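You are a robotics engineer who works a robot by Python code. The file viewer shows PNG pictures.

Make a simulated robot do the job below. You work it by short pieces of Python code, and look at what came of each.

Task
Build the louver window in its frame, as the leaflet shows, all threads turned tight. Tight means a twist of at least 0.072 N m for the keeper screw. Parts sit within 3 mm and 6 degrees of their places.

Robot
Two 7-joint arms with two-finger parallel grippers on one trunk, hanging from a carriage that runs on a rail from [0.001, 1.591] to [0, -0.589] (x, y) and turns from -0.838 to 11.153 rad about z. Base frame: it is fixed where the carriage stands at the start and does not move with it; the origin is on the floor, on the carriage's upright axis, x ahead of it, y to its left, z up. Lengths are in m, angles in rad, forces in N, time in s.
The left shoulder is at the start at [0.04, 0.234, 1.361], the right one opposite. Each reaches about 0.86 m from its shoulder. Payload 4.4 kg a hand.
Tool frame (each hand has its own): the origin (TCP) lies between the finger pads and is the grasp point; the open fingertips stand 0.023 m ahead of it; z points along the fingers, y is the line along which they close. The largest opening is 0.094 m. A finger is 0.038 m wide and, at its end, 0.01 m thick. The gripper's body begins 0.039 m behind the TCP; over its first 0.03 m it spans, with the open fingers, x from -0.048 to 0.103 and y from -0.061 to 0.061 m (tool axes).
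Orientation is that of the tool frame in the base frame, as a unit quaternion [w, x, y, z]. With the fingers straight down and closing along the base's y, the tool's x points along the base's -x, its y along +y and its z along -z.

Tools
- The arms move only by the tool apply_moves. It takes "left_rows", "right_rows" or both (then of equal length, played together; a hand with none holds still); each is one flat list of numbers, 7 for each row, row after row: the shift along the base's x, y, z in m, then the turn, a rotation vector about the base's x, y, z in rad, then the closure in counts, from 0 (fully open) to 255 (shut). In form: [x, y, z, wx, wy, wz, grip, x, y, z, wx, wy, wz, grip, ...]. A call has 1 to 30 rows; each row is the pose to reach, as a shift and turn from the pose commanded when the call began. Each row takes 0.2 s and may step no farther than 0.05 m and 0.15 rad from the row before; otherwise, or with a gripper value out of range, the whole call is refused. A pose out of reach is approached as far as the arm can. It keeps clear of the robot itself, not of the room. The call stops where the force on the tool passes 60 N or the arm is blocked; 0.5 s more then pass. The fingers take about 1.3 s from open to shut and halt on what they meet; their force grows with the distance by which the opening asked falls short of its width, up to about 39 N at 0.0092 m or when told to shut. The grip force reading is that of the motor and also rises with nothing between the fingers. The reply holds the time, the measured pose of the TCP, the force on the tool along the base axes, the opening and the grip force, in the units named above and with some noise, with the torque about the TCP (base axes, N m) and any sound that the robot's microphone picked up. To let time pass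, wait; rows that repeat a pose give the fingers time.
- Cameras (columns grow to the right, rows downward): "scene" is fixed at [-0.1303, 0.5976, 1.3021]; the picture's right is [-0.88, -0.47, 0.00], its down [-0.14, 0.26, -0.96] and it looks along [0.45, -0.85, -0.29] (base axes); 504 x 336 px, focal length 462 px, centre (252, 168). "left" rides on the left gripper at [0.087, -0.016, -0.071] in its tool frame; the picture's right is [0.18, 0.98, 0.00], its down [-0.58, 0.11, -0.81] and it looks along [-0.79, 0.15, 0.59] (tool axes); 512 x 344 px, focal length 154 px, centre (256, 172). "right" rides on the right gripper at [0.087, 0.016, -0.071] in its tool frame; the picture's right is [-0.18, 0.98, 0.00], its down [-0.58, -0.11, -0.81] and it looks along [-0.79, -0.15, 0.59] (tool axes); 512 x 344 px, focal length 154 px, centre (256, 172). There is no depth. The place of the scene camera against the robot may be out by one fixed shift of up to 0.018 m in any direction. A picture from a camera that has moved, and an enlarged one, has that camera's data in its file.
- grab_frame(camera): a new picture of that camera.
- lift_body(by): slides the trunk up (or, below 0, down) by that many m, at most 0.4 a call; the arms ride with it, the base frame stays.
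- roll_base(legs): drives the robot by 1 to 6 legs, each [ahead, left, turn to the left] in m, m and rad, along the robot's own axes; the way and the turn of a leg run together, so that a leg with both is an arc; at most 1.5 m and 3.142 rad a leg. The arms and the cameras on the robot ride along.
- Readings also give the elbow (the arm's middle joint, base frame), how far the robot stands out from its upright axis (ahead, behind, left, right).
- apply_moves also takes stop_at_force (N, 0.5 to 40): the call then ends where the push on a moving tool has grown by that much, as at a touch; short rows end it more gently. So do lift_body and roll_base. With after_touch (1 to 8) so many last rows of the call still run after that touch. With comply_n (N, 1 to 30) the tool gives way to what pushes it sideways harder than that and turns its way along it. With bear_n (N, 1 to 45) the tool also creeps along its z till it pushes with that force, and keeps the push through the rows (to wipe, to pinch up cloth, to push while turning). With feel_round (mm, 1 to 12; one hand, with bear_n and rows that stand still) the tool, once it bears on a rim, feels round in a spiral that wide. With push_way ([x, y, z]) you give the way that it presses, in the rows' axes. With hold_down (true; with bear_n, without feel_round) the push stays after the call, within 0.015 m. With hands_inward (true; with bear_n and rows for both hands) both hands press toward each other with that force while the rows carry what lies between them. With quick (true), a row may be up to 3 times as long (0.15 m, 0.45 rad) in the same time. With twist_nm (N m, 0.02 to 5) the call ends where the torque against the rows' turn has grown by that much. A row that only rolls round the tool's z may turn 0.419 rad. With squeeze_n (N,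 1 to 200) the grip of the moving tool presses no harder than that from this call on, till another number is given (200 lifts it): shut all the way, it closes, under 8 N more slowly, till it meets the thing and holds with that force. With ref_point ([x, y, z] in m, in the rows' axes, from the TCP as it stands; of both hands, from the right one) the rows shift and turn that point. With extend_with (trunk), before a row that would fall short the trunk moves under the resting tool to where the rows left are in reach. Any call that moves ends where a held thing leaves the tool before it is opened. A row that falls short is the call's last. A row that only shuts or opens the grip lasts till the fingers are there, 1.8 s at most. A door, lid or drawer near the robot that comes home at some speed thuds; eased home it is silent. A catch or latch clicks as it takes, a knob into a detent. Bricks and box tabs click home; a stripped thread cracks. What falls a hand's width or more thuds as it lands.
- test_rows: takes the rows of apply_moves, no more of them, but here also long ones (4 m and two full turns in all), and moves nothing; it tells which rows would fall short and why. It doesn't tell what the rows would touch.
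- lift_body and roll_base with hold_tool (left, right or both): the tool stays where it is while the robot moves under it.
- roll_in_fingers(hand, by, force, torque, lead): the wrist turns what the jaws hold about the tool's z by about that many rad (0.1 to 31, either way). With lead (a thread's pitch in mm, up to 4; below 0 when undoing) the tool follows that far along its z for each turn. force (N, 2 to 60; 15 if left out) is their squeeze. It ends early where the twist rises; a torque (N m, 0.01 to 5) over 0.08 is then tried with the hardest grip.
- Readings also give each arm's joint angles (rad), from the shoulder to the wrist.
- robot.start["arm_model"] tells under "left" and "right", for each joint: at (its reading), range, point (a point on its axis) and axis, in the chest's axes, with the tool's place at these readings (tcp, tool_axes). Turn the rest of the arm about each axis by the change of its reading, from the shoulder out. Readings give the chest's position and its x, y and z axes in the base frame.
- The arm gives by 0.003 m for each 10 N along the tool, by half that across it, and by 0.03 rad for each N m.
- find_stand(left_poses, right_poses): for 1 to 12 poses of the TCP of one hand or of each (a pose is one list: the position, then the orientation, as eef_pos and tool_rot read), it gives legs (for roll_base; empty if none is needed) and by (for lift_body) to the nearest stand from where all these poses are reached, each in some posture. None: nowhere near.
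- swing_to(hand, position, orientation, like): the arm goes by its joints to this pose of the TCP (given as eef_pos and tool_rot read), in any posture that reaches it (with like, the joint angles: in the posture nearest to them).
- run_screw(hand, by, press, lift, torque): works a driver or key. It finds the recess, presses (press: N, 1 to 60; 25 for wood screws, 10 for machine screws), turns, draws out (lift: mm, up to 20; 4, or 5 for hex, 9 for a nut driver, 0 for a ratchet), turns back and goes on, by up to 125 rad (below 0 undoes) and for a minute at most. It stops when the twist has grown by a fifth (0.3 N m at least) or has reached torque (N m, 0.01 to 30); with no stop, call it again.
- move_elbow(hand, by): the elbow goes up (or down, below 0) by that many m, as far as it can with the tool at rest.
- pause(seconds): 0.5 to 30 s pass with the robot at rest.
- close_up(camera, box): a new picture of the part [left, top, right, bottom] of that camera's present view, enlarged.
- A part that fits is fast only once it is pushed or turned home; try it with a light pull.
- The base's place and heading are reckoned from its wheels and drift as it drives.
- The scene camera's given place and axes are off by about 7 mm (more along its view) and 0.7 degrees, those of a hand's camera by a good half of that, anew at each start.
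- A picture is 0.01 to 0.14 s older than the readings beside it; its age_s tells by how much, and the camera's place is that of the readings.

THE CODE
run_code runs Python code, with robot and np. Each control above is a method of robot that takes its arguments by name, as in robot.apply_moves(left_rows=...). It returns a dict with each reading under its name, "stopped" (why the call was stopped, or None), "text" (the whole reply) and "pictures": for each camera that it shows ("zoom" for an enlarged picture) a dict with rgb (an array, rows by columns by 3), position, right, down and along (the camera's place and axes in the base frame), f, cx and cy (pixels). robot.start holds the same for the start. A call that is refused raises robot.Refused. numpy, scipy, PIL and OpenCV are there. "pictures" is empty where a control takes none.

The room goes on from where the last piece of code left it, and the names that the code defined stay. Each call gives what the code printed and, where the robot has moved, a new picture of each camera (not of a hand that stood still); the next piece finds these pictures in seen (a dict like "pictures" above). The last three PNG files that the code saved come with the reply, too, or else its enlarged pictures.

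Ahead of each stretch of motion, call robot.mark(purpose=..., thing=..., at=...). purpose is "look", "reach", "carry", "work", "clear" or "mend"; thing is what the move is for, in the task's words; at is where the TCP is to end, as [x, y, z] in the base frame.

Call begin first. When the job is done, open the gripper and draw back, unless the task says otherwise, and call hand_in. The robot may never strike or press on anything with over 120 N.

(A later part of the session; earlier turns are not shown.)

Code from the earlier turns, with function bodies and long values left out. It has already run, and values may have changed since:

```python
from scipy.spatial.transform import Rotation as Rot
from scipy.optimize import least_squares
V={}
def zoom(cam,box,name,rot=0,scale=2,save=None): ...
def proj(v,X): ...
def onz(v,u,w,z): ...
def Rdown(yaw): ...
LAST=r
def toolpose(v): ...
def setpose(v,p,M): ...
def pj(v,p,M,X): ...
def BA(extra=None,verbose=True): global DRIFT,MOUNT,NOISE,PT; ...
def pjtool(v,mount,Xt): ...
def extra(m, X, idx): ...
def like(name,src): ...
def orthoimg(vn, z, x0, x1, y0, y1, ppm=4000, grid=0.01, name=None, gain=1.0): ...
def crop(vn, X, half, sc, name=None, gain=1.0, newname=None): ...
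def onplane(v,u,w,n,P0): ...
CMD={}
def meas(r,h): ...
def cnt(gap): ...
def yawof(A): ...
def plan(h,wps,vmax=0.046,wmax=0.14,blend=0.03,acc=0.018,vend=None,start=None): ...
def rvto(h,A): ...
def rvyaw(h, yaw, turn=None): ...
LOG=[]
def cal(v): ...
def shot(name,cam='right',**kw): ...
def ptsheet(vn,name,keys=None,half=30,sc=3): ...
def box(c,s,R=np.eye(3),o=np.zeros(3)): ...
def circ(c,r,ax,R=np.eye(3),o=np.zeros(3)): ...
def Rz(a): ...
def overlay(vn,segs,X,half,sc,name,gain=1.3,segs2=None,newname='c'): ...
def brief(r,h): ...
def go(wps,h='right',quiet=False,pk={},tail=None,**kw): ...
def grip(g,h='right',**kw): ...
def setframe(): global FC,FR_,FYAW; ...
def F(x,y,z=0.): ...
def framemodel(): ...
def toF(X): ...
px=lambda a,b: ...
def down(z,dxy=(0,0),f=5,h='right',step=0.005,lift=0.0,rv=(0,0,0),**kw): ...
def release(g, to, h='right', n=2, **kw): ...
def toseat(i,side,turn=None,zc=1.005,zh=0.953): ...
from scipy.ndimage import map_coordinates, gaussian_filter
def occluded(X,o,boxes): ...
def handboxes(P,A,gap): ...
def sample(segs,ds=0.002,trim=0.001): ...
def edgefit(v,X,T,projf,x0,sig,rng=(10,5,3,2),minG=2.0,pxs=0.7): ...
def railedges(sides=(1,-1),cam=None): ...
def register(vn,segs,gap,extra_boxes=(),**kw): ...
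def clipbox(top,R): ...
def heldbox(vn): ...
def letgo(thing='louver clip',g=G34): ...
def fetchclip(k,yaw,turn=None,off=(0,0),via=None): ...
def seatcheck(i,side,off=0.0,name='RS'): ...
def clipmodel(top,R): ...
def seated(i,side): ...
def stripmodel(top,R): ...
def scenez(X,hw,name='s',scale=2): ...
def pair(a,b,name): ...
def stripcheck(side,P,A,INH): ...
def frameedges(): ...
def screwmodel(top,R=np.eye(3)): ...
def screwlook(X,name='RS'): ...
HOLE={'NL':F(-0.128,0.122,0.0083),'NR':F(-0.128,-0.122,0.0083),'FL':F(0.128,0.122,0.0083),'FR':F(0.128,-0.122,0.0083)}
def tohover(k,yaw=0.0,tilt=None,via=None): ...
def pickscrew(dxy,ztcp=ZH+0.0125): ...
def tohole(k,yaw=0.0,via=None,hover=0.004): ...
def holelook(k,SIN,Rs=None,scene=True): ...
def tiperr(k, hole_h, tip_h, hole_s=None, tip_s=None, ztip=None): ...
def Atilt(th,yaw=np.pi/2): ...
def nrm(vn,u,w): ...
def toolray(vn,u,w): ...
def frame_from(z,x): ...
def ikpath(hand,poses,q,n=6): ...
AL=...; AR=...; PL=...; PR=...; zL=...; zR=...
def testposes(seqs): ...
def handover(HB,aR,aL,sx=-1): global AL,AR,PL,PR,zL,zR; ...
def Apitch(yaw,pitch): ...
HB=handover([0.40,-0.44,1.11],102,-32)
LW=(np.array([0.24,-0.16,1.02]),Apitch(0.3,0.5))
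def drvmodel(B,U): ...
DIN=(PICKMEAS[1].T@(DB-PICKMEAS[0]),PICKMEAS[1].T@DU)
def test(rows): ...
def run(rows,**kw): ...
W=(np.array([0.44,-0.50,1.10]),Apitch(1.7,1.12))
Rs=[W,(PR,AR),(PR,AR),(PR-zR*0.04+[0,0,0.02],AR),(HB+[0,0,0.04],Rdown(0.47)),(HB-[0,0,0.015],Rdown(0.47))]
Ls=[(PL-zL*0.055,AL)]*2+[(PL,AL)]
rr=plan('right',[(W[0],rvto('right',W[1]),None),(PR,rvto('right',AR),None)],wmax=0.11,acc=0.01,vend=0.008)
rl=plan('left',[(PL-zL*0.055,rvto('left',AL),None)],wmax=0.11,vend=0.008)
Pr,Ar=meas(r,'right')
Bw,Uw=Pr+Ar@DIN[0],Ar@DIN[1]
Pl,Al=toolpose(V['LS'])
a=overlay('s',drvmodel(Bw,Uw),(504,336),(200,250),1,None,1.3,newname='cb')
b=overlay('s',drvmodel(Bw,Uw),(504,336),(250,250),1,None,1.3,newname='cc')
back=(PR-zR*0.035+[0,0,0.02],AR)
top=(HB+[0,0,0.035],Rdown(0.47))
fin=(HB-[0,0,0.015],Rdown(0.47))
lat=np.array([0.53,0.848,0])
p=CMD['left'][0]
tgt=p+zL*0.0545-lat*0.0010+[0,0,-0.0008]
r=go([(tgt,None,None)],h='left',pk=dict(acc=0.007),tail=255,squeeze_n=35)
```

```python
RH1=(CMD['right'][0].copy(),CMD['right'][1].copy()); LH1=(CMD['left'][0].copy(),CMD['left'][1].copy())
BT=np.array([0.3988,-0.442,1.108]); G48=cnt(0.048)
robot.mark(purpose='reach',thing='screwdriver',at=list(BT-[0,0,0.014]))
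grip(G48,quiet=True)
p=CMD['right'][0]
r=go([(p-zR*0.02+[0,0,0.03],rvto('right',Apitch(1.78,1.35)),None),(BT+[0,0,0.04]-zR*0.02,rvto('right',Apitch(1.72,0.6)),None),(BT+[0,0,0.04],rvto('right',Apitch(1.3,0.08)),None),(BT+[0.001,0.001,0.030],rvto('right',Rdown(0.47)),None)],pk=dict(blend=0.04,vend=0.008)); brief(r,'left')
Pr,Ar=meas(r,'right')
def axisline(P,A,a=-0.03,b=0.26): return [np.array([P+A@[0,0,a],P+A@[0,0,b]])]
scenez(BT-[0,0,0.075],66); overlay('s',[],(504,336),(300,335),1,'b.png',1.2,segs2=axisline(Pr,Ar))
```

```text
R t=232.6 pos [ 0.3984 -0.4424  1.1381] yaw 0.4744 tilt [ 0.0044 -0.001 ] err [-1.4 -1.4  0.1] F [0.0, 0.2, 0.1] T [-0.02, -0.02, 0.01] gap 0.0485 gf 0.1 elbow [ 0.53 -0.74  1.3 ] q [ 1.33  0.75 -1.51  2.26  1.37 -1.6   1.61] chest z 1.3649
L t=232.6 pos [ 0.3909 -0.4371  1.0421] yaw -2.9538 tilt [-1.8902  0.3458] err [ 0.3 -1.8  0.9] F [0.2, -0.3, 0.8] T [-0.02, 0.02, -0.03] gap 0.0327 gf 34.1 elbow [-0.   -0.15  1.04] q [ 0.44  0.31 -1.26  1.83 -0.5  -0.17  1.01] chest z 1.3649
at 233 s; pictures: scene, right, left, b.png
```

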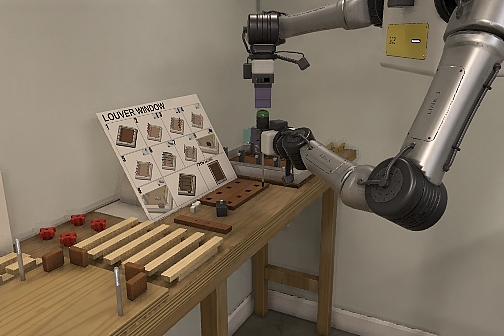

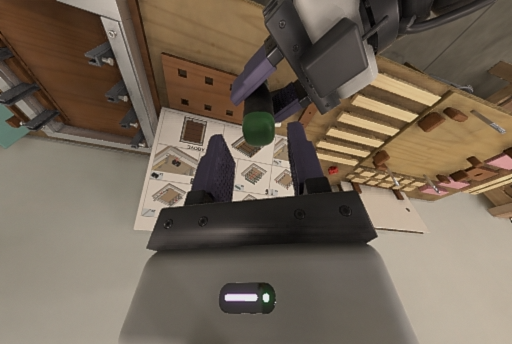

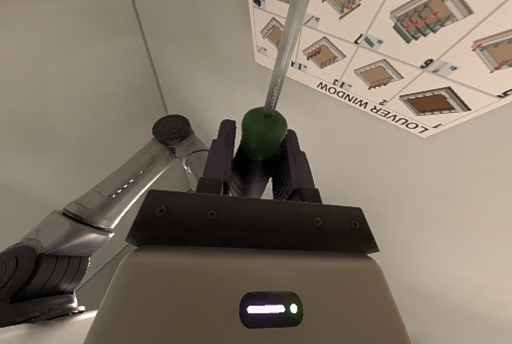

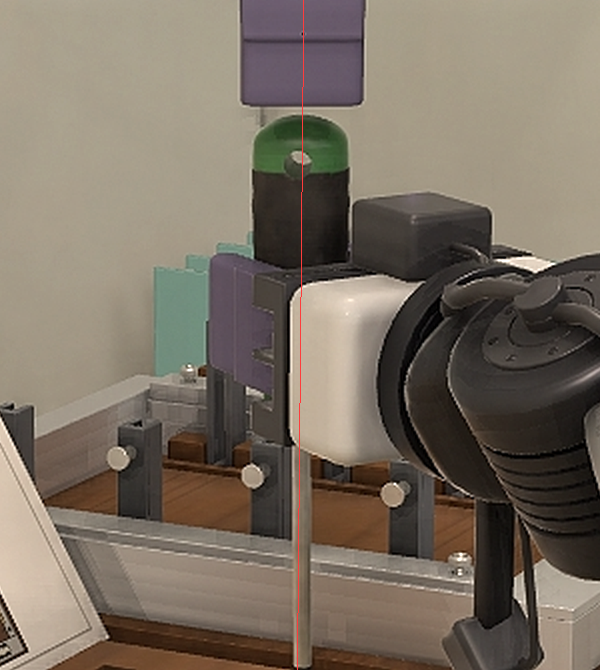

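```python
def sil(X,hw,tol=0.0025,name='s'):
    """middle of a silhouette of half width hw near the point X, seen by the scene camera: offset along the picture's right (m) and the width"""
    v=scenez(X,max(12,hw*2.2*461.6/np.linalg.norm(X-V['S1']['pos'])),name,1); G=gaussian_filter(np.log(np.asarray(v['im']).astype(np.float32)+15),(1,0.7,0))
    d=X-v['pos']; lat=np.cross(d,[0,0,1.]); lat/=np.linalg.norm(lat); out=[]
    for sg in (-1,1):
        t=sg*hw+np.linspace(-tol,tol,201); prof=0
        for dz in np.linspace(-0.0015,0.0015,7):
            uv=proj(v,X+t[:,None]*lat+[0,0,dz])-0.5; prof=prof+np.stack([map_coordinates(G[...,c],[uv[:,1],uv[:,0]],order=1) for c in range(3)],-1)
        g=np.linalg.norm(prof[8:]-prof[:-8],axis=1); j=g.argmax(); w=g*(np.abs(np.arange(len(g))-j)<10)*(g>0.6*g[j]); out.append((t[4:-4]*w).sum()/w.sum())
    return np.mean(out),out[1]-out[0],lat
Pr,Ar=meas(LAST,'right'); shot('RS'); P2,A2=toolpose(V['RS']); O=np.r_[((Pr+P2)/2)[:2],0]
for n,z,hw in (('finger',1.150,0.0195),('finger',1.124,0.019),('handle',1.092,0.016),('handle',1.080,0.016),('shaft',0.975,0.003),('shaft',0.95,0.003),('shaft',0.912,0.003)):
    m,w,lat=sil(O+[0,0,z],hw); print(n,z,'%.2f'%(m*1000),'w %.2f'%(w*1000))
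print(lat,-A2[:,0],'tool axis slope along lat',A2[:,2]@lat)
B0=np.array([0.3988,-0.442,1.108]); overlay('RS',drvmodel(B0+[0,0,0.003],np.array([0,0,-1.])),(1024,640),(200,260),1.5,'a.png',1.3,segs2=axisline(P2,A2))
```

```text
RS tool [ 0.3991 -0.4425  1.1372] yaw 0.4742 tilt [ 0.0033 -0.0013] err [-0.7 -1.5 -0.8]
finger 1.15 -0.08 w 40.96
finger 1.124 -0.05 w 40.13
handle 1.092 -0.40 w 31.44
handle 1.08 -0.24 w 31.93
shaft 0.975 0.74 w 6.49
shaft 0.95 -0.39 w 3.42
shaft 0.912 1.32 w 5.66
[-0.897  -0.4421  0.    ] [0.8896 0.4567 0.0026] tool axis slope along lat -0.002601695150896237
at 233 s; pictures: a.png
```

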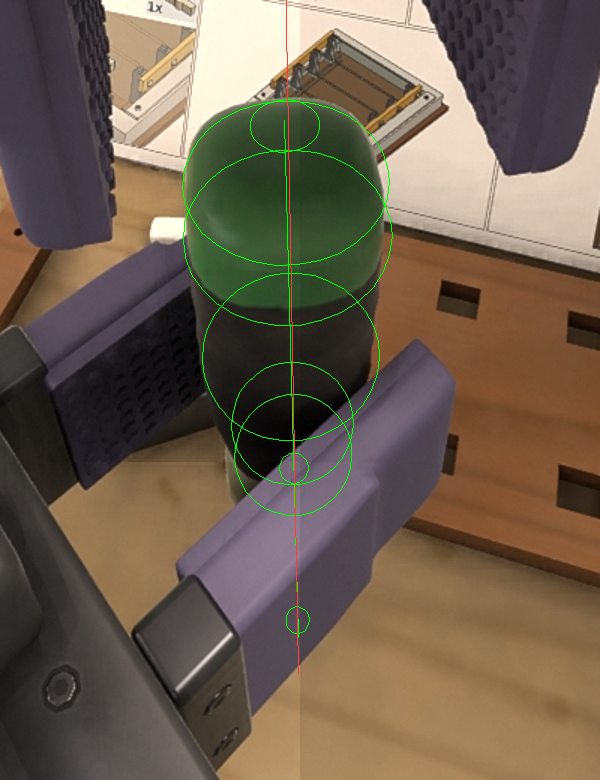

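```python
p=CMD['right'][0]; ty=A2[:,1]
r=go([(p+lat*(-0.0003)+ty*0.0005+[0,0,-0.0435],0.012*np.array([-0.442,0.897,0]),None)],pk=dict(acc=0.006))
def drvalign():
    Pr,Ar=meas(LAST,'right'); v=cal(zoom('right',[200,100,312,175],'RS',180,1)); P2,A2=toolpose(v); O=np.r_[((Pr+P2)/2)[:2],0]; zt=(Pr[2]+P2[2])/2; res={}
    for n,z,hw in (('finger',zt+0.012,0.0205),('finger',zt-0.013,0.020),('shaft',0.975,0.003),('shaft',0.96,0.003),('tip',0.912,0.003)):
        m,w,lat=sil(O+[0,0,z],hw,0.0035 if hw<0.01 else 0.002); print(n,round(z,3),'%.2f'%(m*1000),'w %.2f'%(w*1000))
    print('tool slope',A2[:,2]@lat,Ar[:,2]@lat); return P2,A2,lat
P2,A2,lat=drvalign()
overlay('RS',[],(256,172),(250,170),1.5,'a.png',1.5,segs2=axisline(P2,A2))
```

```text
R t=234.0 pos [ 0.3987 -0.4415  1.0946] yaw 0.4744 tilt [-0.0057  0.0151] err [-1.1 -1.1  0.1] F [-0.5, -0.3, -0.3] T [0.0, 0.03, -0.01] gap 0.0485 gf 0.2 elbow [ 0.53 -0.74  1.27] q [ 1.25  0.74 -1.56  2.21  1.28 -1.55  1.58] chest z 1.3649
finger 1.106 -0.52 w 40.86
finger 1.081 -0.06 w 40.20
shaft 0.975 1.06 w 6.23
shaft 0.96 0.57 w 5.04
tip 0.912 1.62 w 5.99
tool slope 0.015981959598490164 0.016048227003812268
at 234 s; pictures: scene, right, a.png
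```

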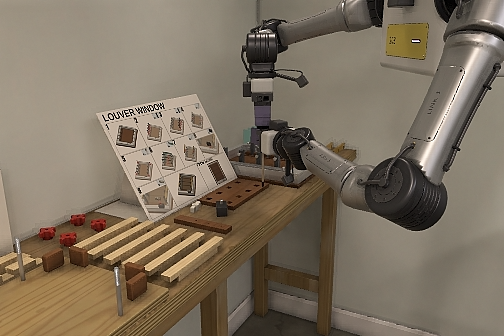

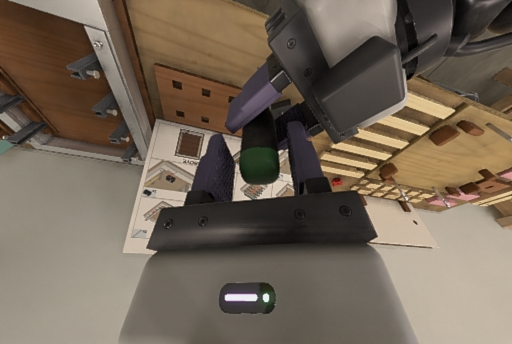

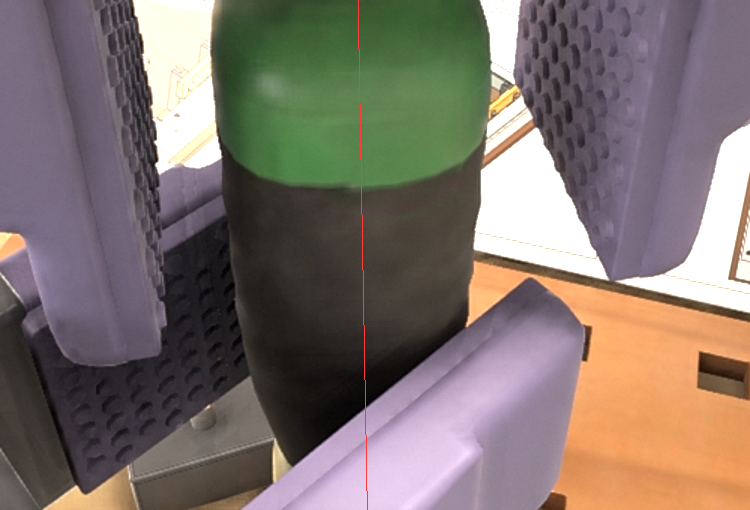

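```python
d=lat*0.0001+P2*0+A2[:,1]*0.0003; w=-0.0035*np.array([-0.442,0.897,0])
r=run({'right':np.array([np.r_[d,w,G48],np.r_[d,w,G48],np.r_[d,w,255]])},squeeze_n=200); brief(r,'left')
P2,A2,lat=drvalign()
```

```text
R t=235.6 pos [ 0.3985 -0.4411  1.0954] yaw 0.4745 tilt [-0.0028  0.0117] err [-1.1 -0.9  0.9] F [0.8, -0.4, 0.0] T [0.04, -0.06, -0.01] gap 0.0287 gf 38.9 elbow [ 0.53 -0.74  1.27] q [ 1.25  0.74 -1.56  2.21  1.28 -1.55  1.58] chest z 1.3649
   > left_mean force: [0.06, 0.07, 0.19]
   > right_mean force: [0.08, 0.03, 0.13]
L t=235.6 pos [ 0.3909 -0.4372  1.042 ] yaw -2.9552 tilt [-1.8891  0.3495] err [ 0.3 -1.9  0.8] F [0.6, 0.1, -0.1] T [-0.03, -0.02, 0.01] gap 0.0327 gf 34.5 elbow [-0.   -0.15  1.04] q [ 0.44  0.31 -1.26  1.83 -0.5  -0.17  1.01] chest z 1.3649
   > left_mean force: [0.06, 0.07, 0.19]
   > right_mean force: [0.08, 0.03, 0.13]
finger 1.107 -0.09 w 40.65
finger 1.082 0.16 w 39.99
shaft 0.975 1.14 w 6.38
shaft 0.96 0.62 w 5.11
tip 0.912 1.73 w 5.75
tool slope 0.009421913178845614 0.011707863276752401
at 236 s; pictures: scene, right, left, 928_zoom.png, 929_zoom.png, 930_zoom.png
```

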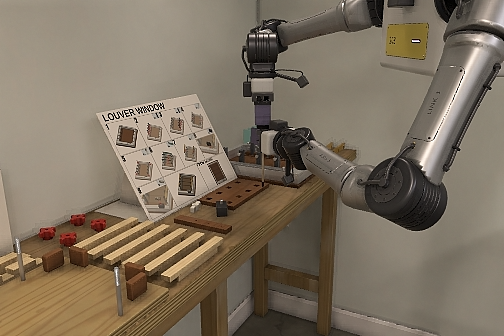

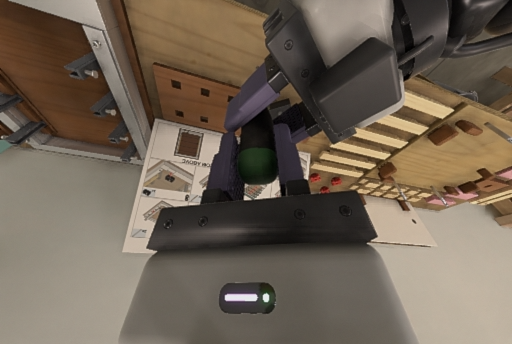

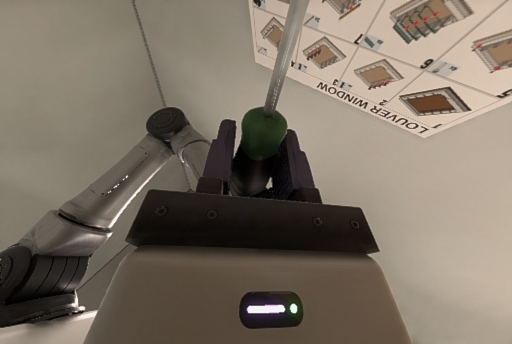

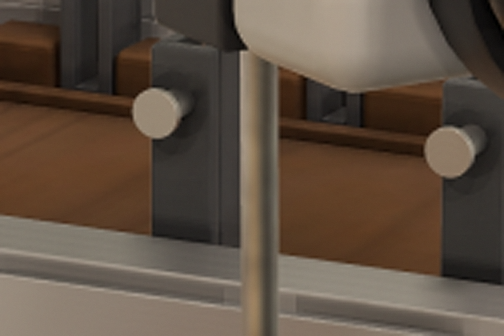

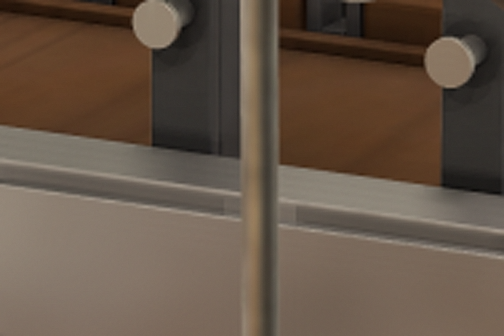

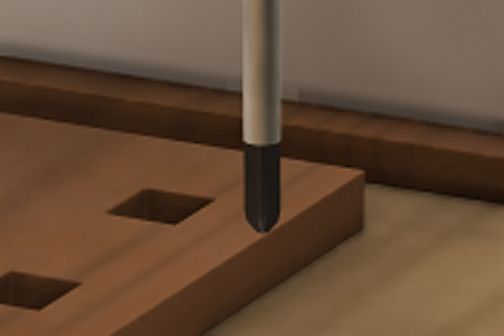

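```python
RH2=(CMD['right'][0].copy(),CMD['right'][1].copy())
robot.mark(purpose='clear',thing='screwdriver',at=[0.0,-0.05,1.05])
grip(cnt(0.052),h='left',quiet=True)
p=CMD['left'][0]; PARK=(np.array([0.0,-0.05,1.05]),Rdown(1.2))
rl=plan('left',[(p-zL*0.06,None,None),(LW[0],rvto('left',LW[1]),None),(PARK[0],rvto('left',PARK[1]),None)],blend=[0.02,0.06])
LT=0.1935   # TCP to tip
HEAD={k:HOLE[k]+[0,0,0.008] for k in HOLE}
tg=HEAD['NL']+[0.0008,0.0004,LT+0.008]; p=CMD['right'][0]
rr=plan('right',[(p+[0.0,-0.03,0.02],None,None),([tg[0]-0.005,tg[1]+0.02,1.115],rvyaw('right',0.47),None),(tg,None,None)],blend=0.02,vmax=0.035,acc=0.01,vend=0.005)
rr=np.vstack([np.repeat([[0,0,0,0,0,0,255]],4,0),rr])
robot.mark(purpose='carry',thing='screwdriver',at=list(tg))
r=run({'right':rr,'left':rl})
def tiplook(k,TIP=np.array([0,0,LT]),scene=True):
    v=cal(zoom('right',[242,55,270,83],'RS',180,1)); P,A=toolpose(v); H=HEAD[k]; T=P+A@TIP; print('tool',P,'tip-head (raw) mm',((T-H)*1000).round(2))
    sm=screwmodel(H)[:3]; ax=[np.array([T,T-A[:,2]*0.03])]
    a=overlay('RS',sm,H+[0,0,0.006],(70,80),4,None,1.3,segs2=ax,newname='ca')
    if scene:
        scenez(H+[0,0,0.006],10.5,'sc'); b=overlay('sc',sm,(504,336),(140,200),1.5,None,1.2,segs2=ax,newname='cb'); pair(a,b,'a.png')
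    else: a.save('a.png')
    return P,A
P,A=tiplook('NL')
```

```text
R t=241.3 pos [ 0.4355 -0.6661  1.094 ] yaw 0.4764 tilt [0. 0.] err [-1.6 -0.6 -0.4] F [-0.4, -0.4, 0.1] T [-0.01, 0.01, -0.01] gap 0.0287 gf 39.2 elbow [ 0.42 -0.98  1.34] q [ 1.19  1.48 -1.61  2.46  1.22 -1.34  1.13] chest z 1.3657
L t=241.3 pos [ 0.0002 -0.0524  1.0513] yaw 1.2010 tilt [0.0072 0.0001] err [ 0.2 -2.4  1.3] F [0.1, -1.0, -0.6] T [0.0, -0.02, -0.02] gap 0.0517 gf 0.1 elbow [-0.29  0.01  1.36] q [ 0.56  1.6  -1.16  2.39  1.12 -1.16  1.51] chest z 1.3657
tool [ 0.435  -0.6665  1.0934] tip-head (raw) mm [-1.02 -0.94  7.01]
at 241 s; pictures: scene, right, left, a.png
```

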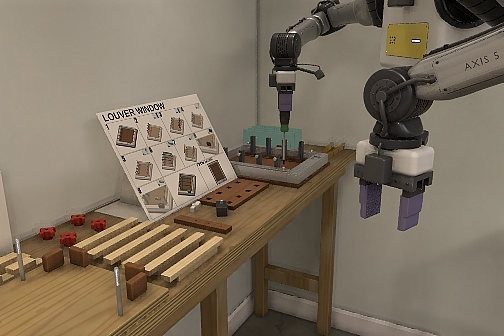

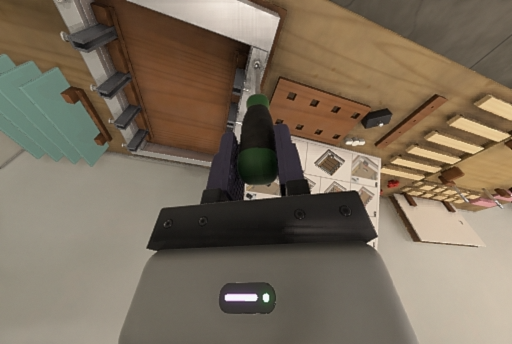

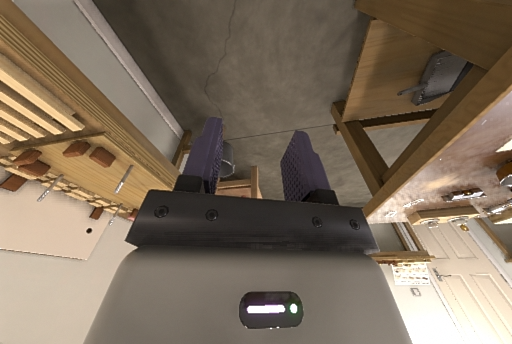

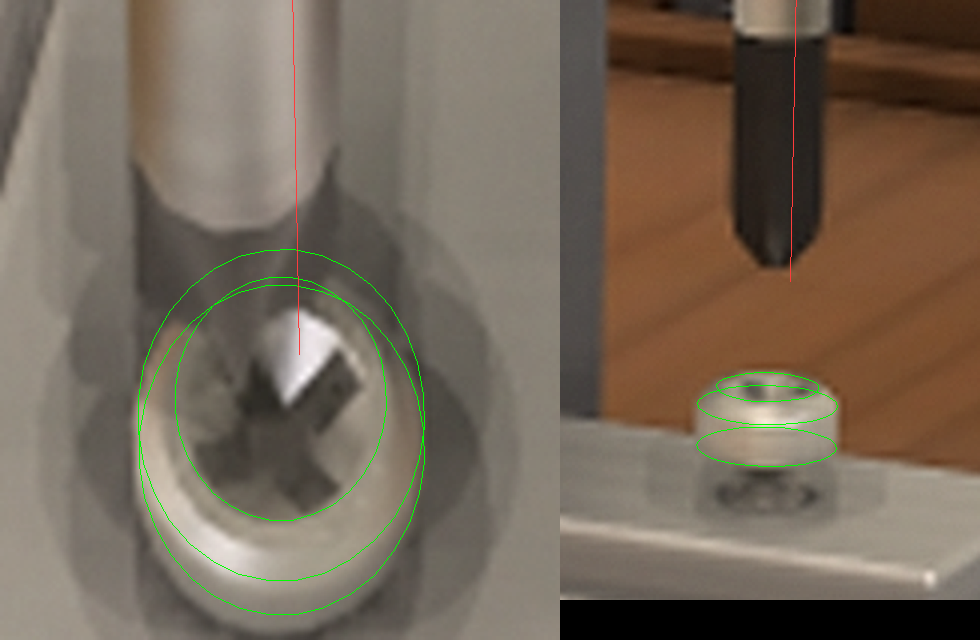

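```python
TIP=np.array([0.0,0.0019,LT-0.0008])
robot.mark(purpose='work',thing='keeper screw',at=list(HEAD['NL']+[0,0,LT-0.006]))
p=CMD['right'][0]
r=go([(p+[0.0010,-0.0008,-0.002],None,None)],quiet=True)
r=robot.run_screw(hand='right',by=60,press=10,lift=4,torque=0.12); LAST=r; CMD['right']=meas(r,'right'); brief(r,'right'); print(r['stopped'])
P,A=tiplook('NL',TIP)
```

```text
R t=302.7 pos [ 0.4369 -0.6655  1.0874] yaw -0.5157 tilt [-0.0096  0.0108] err [0. 0. 0.] F [0.0, -0.2, -1.1] T [0.0, 0.0, 0.0] gap 0.0287 gf 39.5 elbow [ 0.41 -0.99  1.3 ] q [ 0.39  1.42 -0.78  2.44  1.2  -1.44  2.08] chest z 1.3663
   > turned: 12.898
None
tool [ 0.4369 -0.6659  1.0861] tip-head (raw) mm [-0.5  -0.18  0.47]
at 303 s; pictures: scene, right, a.png
```

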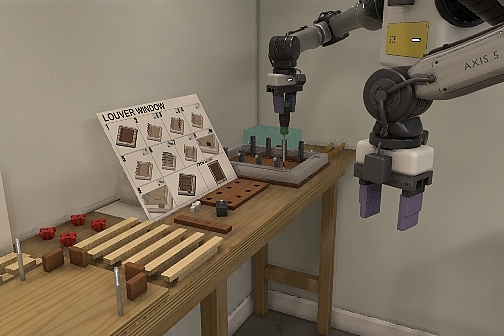

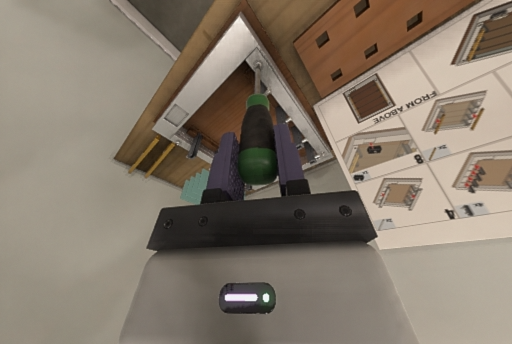

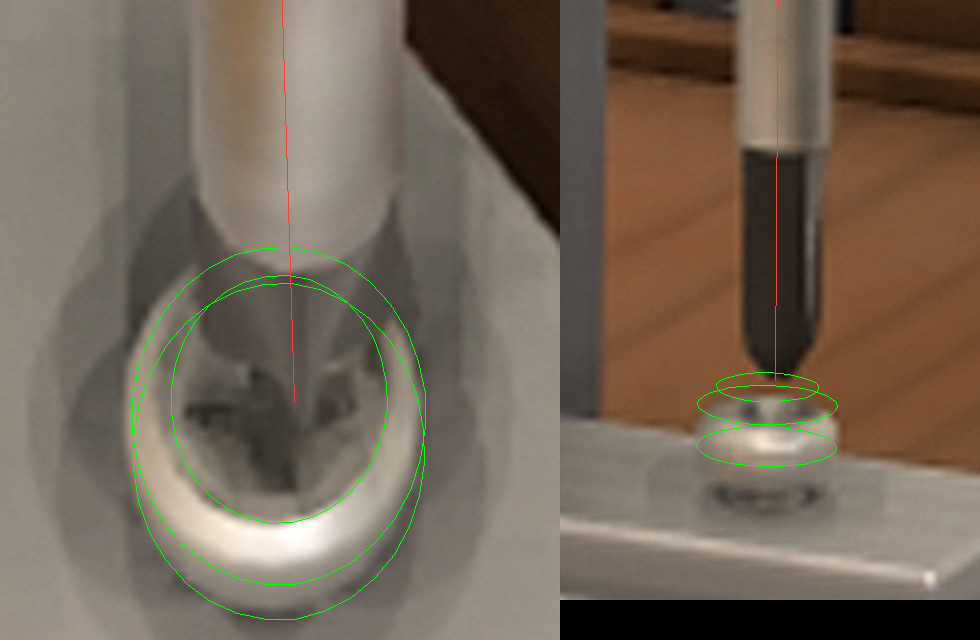

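```python
print([l for l in LAST['text'].split('\n') if not l.startswith(('left_','right_','chest','time','robot','stands'))])
TIP=np.array([0.0,0.0017,LT-0.0008])
def aim(T,yaw,lean=(0,0,0),wps=(),**pk):
    # tip to T, the driver's own axis upright (plus lean)
    A=Rot.from_rotvec(lean).as_matrix()@Rdown(yaw)@Rot.from_rotvec([0.006,0,0]).as_matrix()
    return go(list(wps)+[(T-A@TIP,rvto('right',A),None)],pk=dict(vend=0.006,**pk),quiet=True)
def drive(by=60,tq=0.12):
    global LAST
    t0=LAST['time_s']; y0=yawof(meas(LAST,'right')[1]); q0=LAST['right_joint angles'][6]
    r=robot.run_screw(hand='right',by=by,press=10,lift=4,torque=tq); LAST=r; CMD['right']=meas(r,'right'); brief(r,'right'); print('start yaw %.3f q7 %.2f, took %.1f s'%(y0,q0,r['time_s']-t0),r['stopped']); return r
P,A=meas(LAST,'right'); T=P+A@TIP
r=aim(T+[0.0004,0.0003,0.003],1.2); P,A=tiplook('NL',TIP); V['ca']['im'].save('b.png')
r=drive(); P,A=tiplook('NL',TIP)
```

```text
['trunk travel left (down, up): [-0.584, 0.186]', 'turned: 12.898']
tool [ 0.4367 -0.6665  1.0891] tip-head (raw) mm [-1.25 -1.    3.44]
R t=360.5 pos [ 0.4368 -0.6666  1.0785] yaw 1.3126 tilt [-0.0076 -0.0033] err [0. 0. 0.] F [-0.2, -0.6, -0.5] T [-0.07, -0.04, -0.03] gap 0.0287 gf 39.5 elbow [ 0.4  -0.99  1.29] q [ 0.25  1.4  -0.65  2.44  1.15 -1.46  0.24] chest z 1.3661
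   > turned: 14.12
   > stopped: the twist has grown
start yaw 1.201 q7 0.37, took 54.0 s the twist has grown
tool [ 0.4369 -0.667   1.0787] tip-head (raw) mm [-0.27 -2.54 -6.97]
at 361 s; pictures: scene, right, b.png, a.png
```

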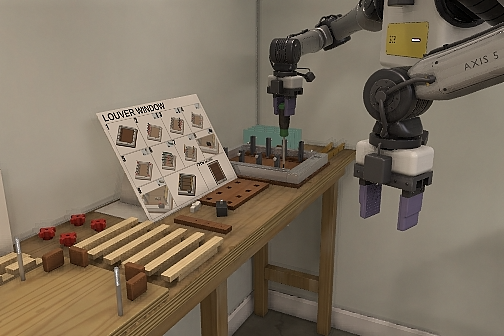

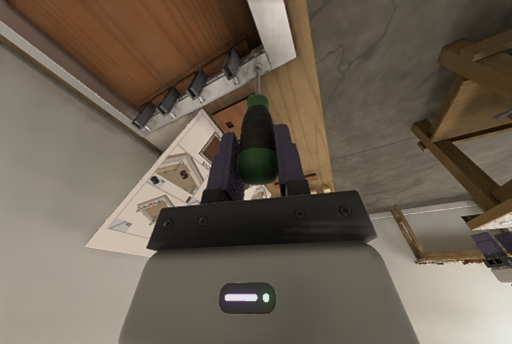

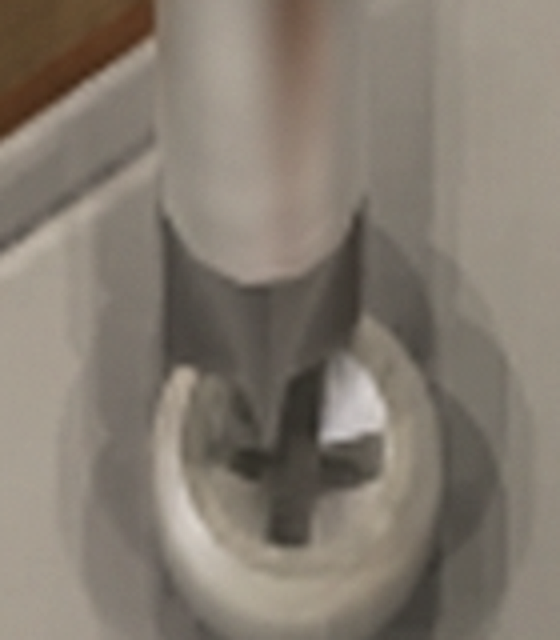

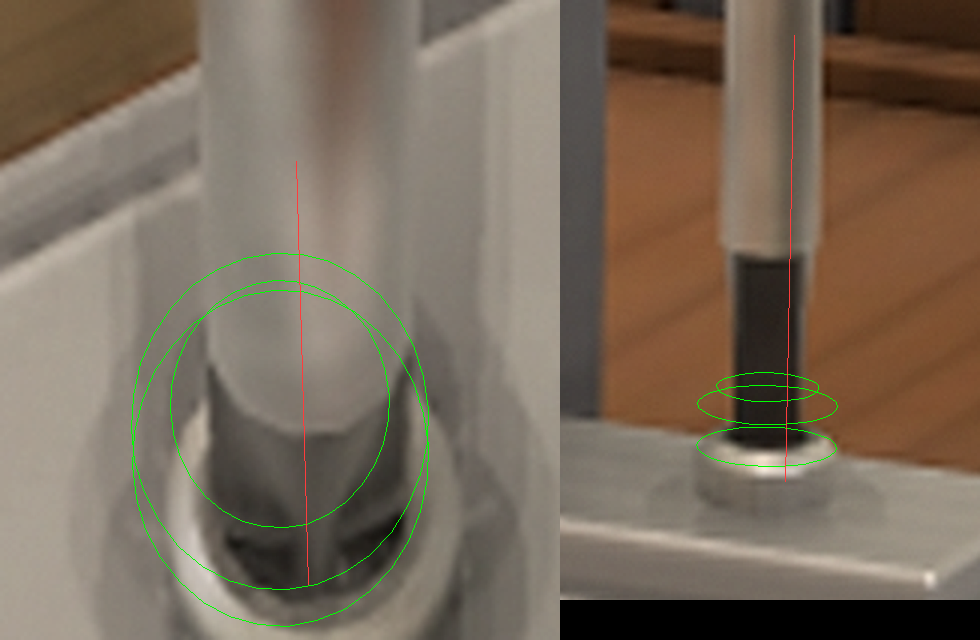

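```python
def twistcheck(tq=0.10,step=0.025,n=14):
    global LAST
    P,A=meas(LAST,'right'); y0=yawof(A); ax=A[:,2]
    rows=[]
    for i in range(n): rows+=[0,0,0]+list(ax*step*max(0,i-1))+[255]
    r=robot.apply_moves(right_rows=[float(x) for x in rows],bear_n=8,twist_nm=tq,ref_point=[float(x) for x in A@TIP]); LAST=r; CMD['right']=meas(r,'right'); brief(r,'right')
    print('turned',y0-yawof(meas(r,'right')[1])); return r
r=twistcheck()
```

```text
R t=362.4 pos [ 0.4384 -0.6677  1.0791] yaw 1.2270 tilt [-0.0072 -0.0002] err [0. 0. 0.] F [0.2, 0.0, 0.6] T [0.02, -0.03, -0.02] gap 0.0287 gf 39.0 elbow [ 0.4  -0.99  1.29] q [ 0.24  1.4  -0.64  2.43  1.16 -1.46  0.32] chest z 1.3662
   > stopped in row 8 (right hand): the torque grew by the amount asked; the commanded pose is now the measured one
turned 0.08558304233301373
at 363 s; pictures: scene, right
```

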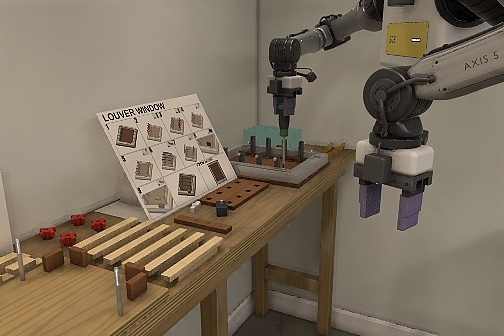

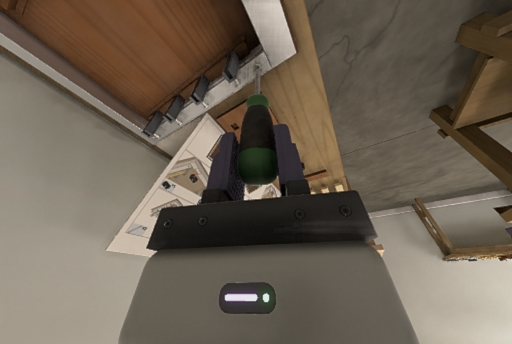

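```python
def toscrew(k,yaw,via=(),lean=(0,0,0),up=0.025):
    p=CMD['right'][0]; T=HEAD[k]+[0.0012,0.0003,0.006]
    robot.mark(purpose='carry',thing='screwdriver',at=list(T+[0,0,LT]))
    wps=[(p+[0,0,up],None,None)]+[(np.array(v),None,None) for v in via]
    A=Rot.from_rotvec(lean).as_matrix()@Rdown(yaw)@Rot.from_rotvec([0.006,0,0]).as_matrix(); P=T-A@TIP
    return go(wps+[(P+[0,0,max(0.012,up-0.012)],rvto('right',A),None),(P,None,None)],pk=dict(blend=0.012,vmax=0.04,acc=0.012,vend=0.005))
r=toscrew('NR',0.8); P,A=tiplook('NR',TIP)
scenez(HOLE['NL']+[0,0,0.004],10.5,'sc'); crop('sc',(504,336),(150,100),2,'b.png',1.2)
```

```text
R t=365.3 pos [ 0.4362 -0.9091  1.0924] yaw 0.7993 tilt [-0.0021 -0.0052] err [-0.9  0.9  0.8] F [-0.2, 0.4, -1.5] T [0.0, 0.02, 0.02] gap 0.0287 gf 38.7 elbow [ 0.32 -1.    1.55] q [ 0.19  2.16 -1.26  2.26  1.47 -0.45  0.09] chest z 1.3663
tool [ 0.4351 -0.9094  1.0908] tip-head (raw) mm [-0.98  0.93  5.2 ]
at 365 s; pictures: scene, right, a.png, b.png
```

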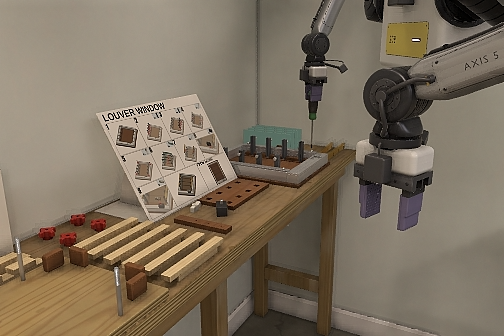

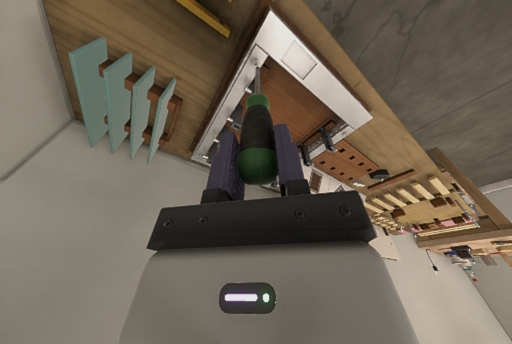

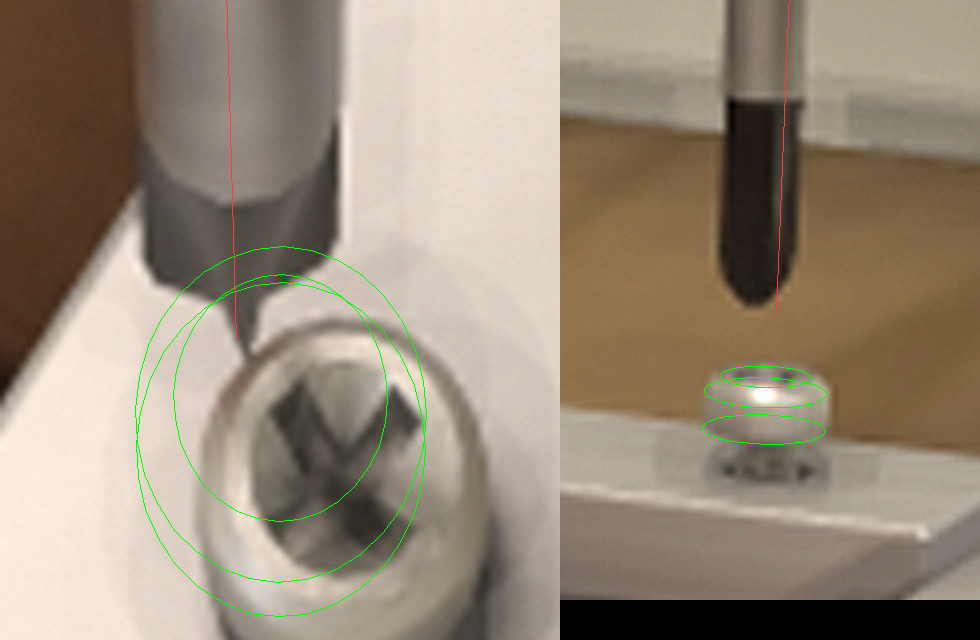

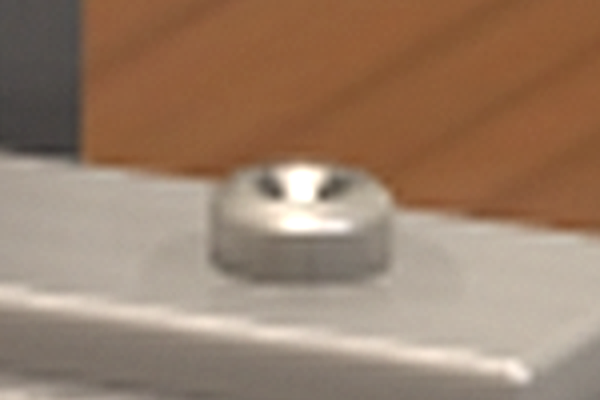

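```python
def drverr(k,head_h,tip_h,head_s=None,tip_s=None,dz=0.0055):
    z=HEAD[k][2]; Hh=onz('ca',*head_h,z)
    def f(x):
        r=list((proj('ca',Hh+x)-tip_h)/np.array([4.0,15.0]))+[(x[2]-dz)/0.0008]
        if head_s is not None: r+=list((proj('cb',onz('cb',*head_s,z)+x)-tip_s)/np.array([2.0,4.0]))
        return np.array(r)
    s=least_squares(f,[0,0,dz],x_scale=1e-3); print('head-tip',(-s.x*1000).round(2),s.fun.round(1)); return -s.x
d=drverr('NR',(347,462),(245,355),(208,378),(195,306))
robot.mark(purpose='work',thing='keeper screw',at=list(HEAD['NR']+[0,0,LT-0.006]))
r=go([(CMD['right'][0]+[d[0]*0.85,d[1]*0.85,0],None,None)],quiet=True)
r=drive(7.1); print(r.keys()); P,A=tiplook('NR',TIP)
```

```text
head-tip [ 0.24 -3.56 -5.99] [ 0.3 -2.6  0.6  1.   1. ]
R t=410.0 pos [ 0.4358 -0.9109  1.0834] yaw 2.4095 tilt [ 0.0016 -0.007 ] err [0. 0. 0.] F [0.3, 0.2, -0.4] T [-0.02, 0.0, 0.04] gap 0.0286 gf 39.1 elbow [ 0.38 -0.94  1.57] q [-0.17  2.22 -1.12  2.25  1.41 -0.19 -1.39] chest z 1.3688
   > turned: 7.086
start yaw 0.799 q7 0.08, took 44.2 s None
dict_keys(['stopped', 'text', 'time_s', 'left_eef_pos', 'left_tool_rot', 'left_force', 'left_ft_torque', 'left_finger_gap', 'left_gripper_force', 'left_joint angles', 'left_elbow', 'right_eef_pos', 'right_tool_rot', 'right_force', 'right_ft_torque', 'right_finger_gap', 'right_gripper_force', 'right_joint angles', 'right_elbow', 'trunk travel left (down, up)', 'robot x, y, heading', 'stands out', 'chest position', 'chest axes', 'turned', 'pictures'])
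tool [ 0.4353 -0.911   1.0834] tip-head (raw) mm [-0.37 -2.05 -2.24]
at 410 s; pictures: scene, right, a.png
```

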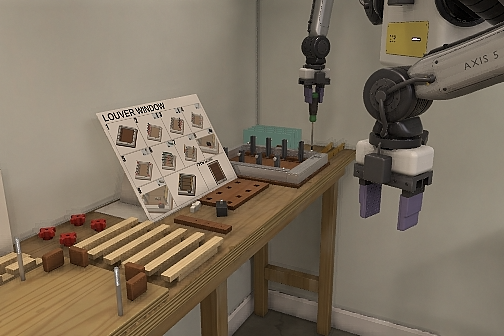

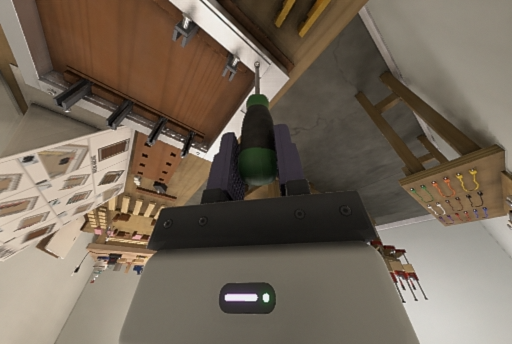

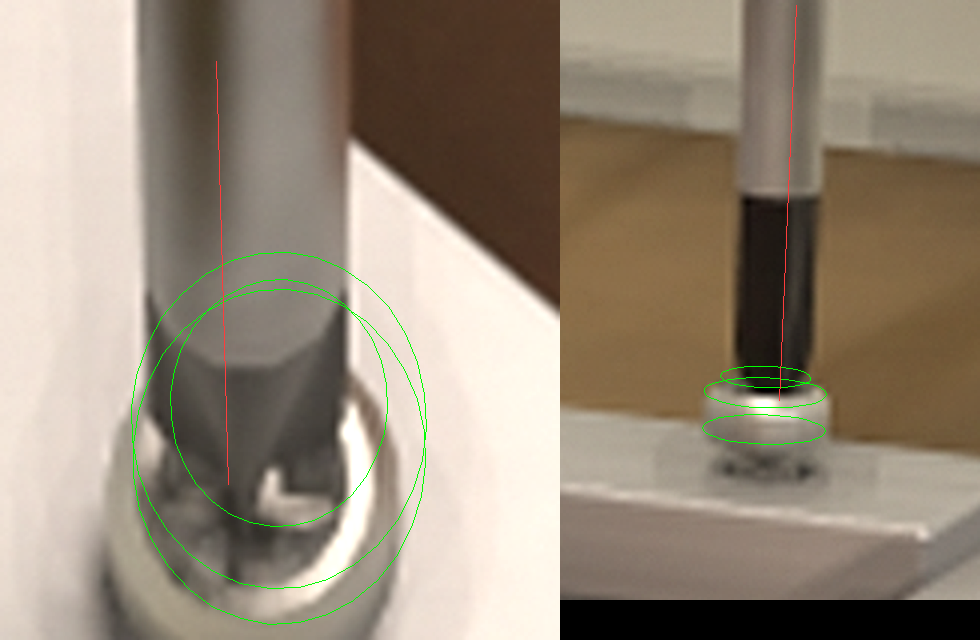

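```python
from PIL import Image
r=robot.grab_frame(camera='scene'); Image.fromarray(r['pictures']['scene']['rgb']).resize((1008,672),Image.LANCZOS).save('s.png')
r=robot.grab_frame(camera='right'); Image.fromarray(r['pictures']['right']['rgb']).rotate(180).resize((1024,688),Image.LANCZOS).save('r.png')
P,A=tiplook('NR',TIP)
```

```text
tool [ 0.4353 -0.911   1.0834] tip-head (raw) mm [-0.37 -2.05 -2.24]
at 410 s; pictures: s.png, r.png, a.png
```

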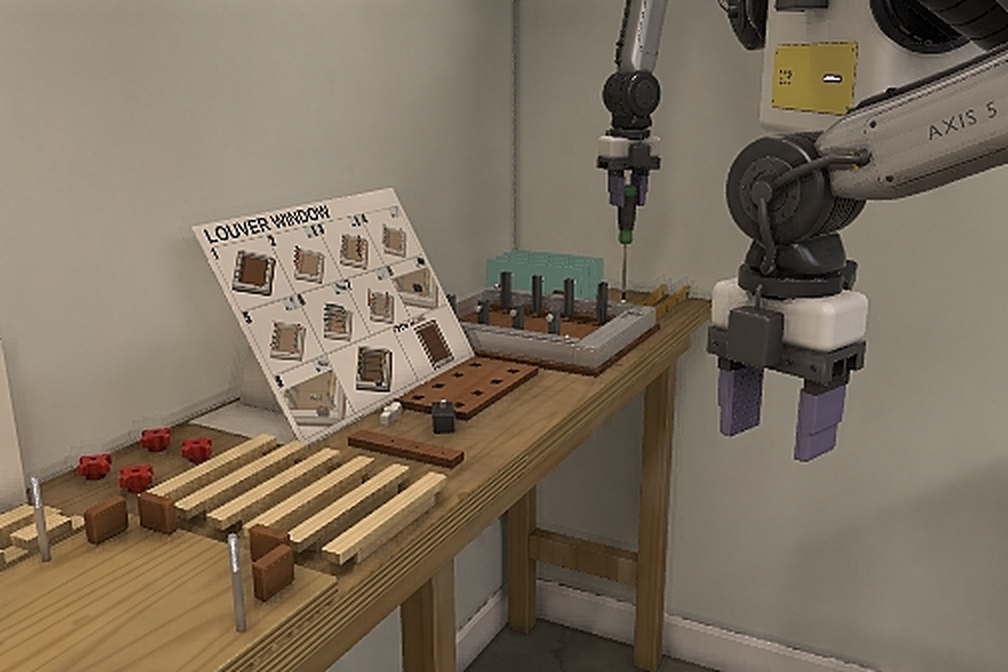

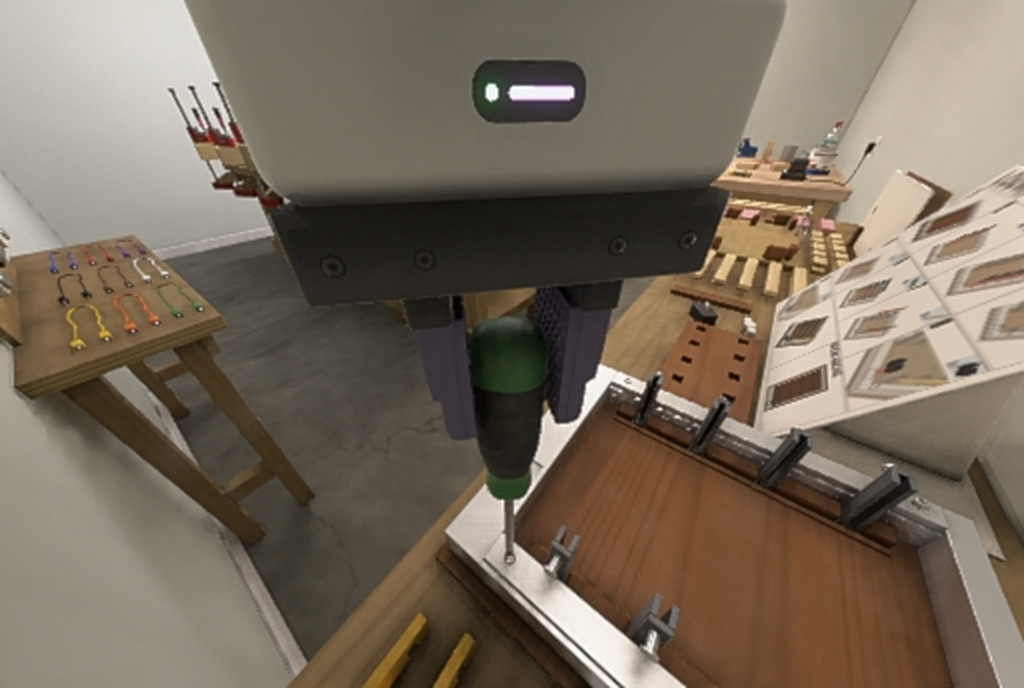

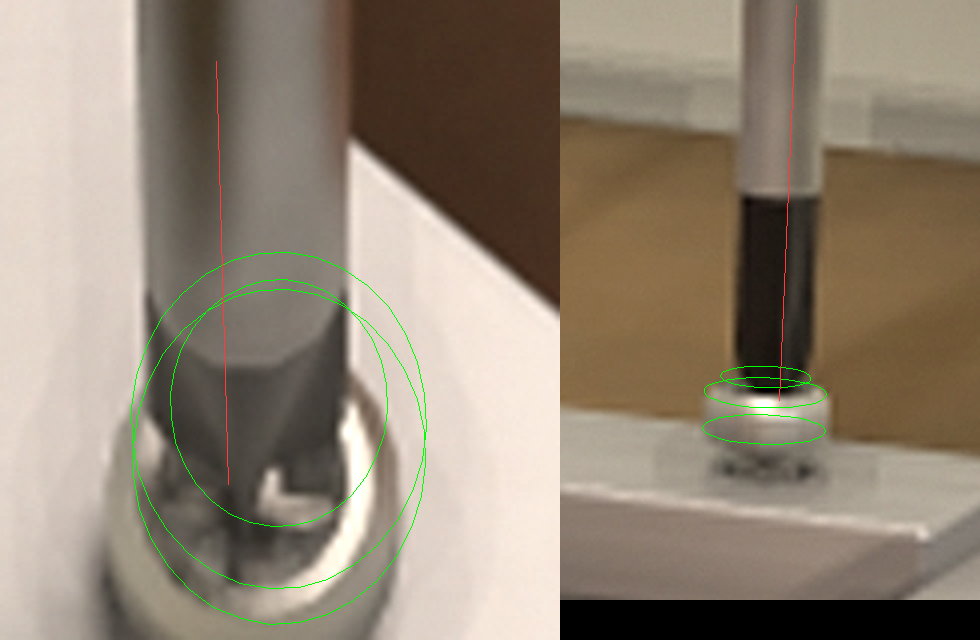

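```python
for j in robot.start['arm_model']['right']['joints'] if 'joints' in robot.start['arm_model']['right'] else robot.start['arm_model']['right']: print(j)
P,A=meas(LAST,'right')
for tot in (np.pi,3.9,4.4,4.712):
    rows=[]
    for t in np.linspace(0,tot,13)[1:]: rows+=[0,0,0]+list(A[:,2]*t)+[255]
    print(tot,robot.test_rows(right_rows=[float(x) for x in rows])['text'])
for l in LOG[-6:]: print(l['time_s'],l['right_eef_pos'],l['right_tool_rot'],l['right_force'],l['right_ft_torque'])
```

```text
at
range
point
axis
slides
tcp
tool_axes
3.141592653589793 every row is in reach
3.9 every row is in reach
4.4 every row is in reach
4.712 every row is in reach
236.6 [0.3986, -0.4412, 1.0951] [-0.006, -0.235, 0.972, 0.0] [0.4, 0.3, -0.9] [-0.01, -0.01, 0.04]
241.3 [0.4355, -0.6661, 1.094] [0.0, -0.236, 0.972, 0.0] [-0.4, -0.4, 0.1] [-0.01, 0.01, -0.01]
241.8 [0.4371, -0.6686, 1.091] [0.0, -0.236, 0.972, 0.0] [0.8, -0.1, -1.5] [0.02, 0.02, -0.01]
306.5 [0.4368, -0.6667, 1.0896] [-0.001, -0.565, 0.825, -0.002] [-0.1, 1.1, -1.7] [0.03, -0.02, -0.03]
365.3 [0.4362, -0.9091, 1.0924] [0.002, -0.389, 0.921, -0.002] [-0.2, 0.4, -1.5] [0.0, 0.02, 0.02]
365.8 [0.4373, -0.9114, 1.0914] [0.002, -0.389, 0.921, -0.002] [0.1, 0.6, -1.8] [0.05, 0.04, 0.02]
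at 410 s; pictures: scene
```

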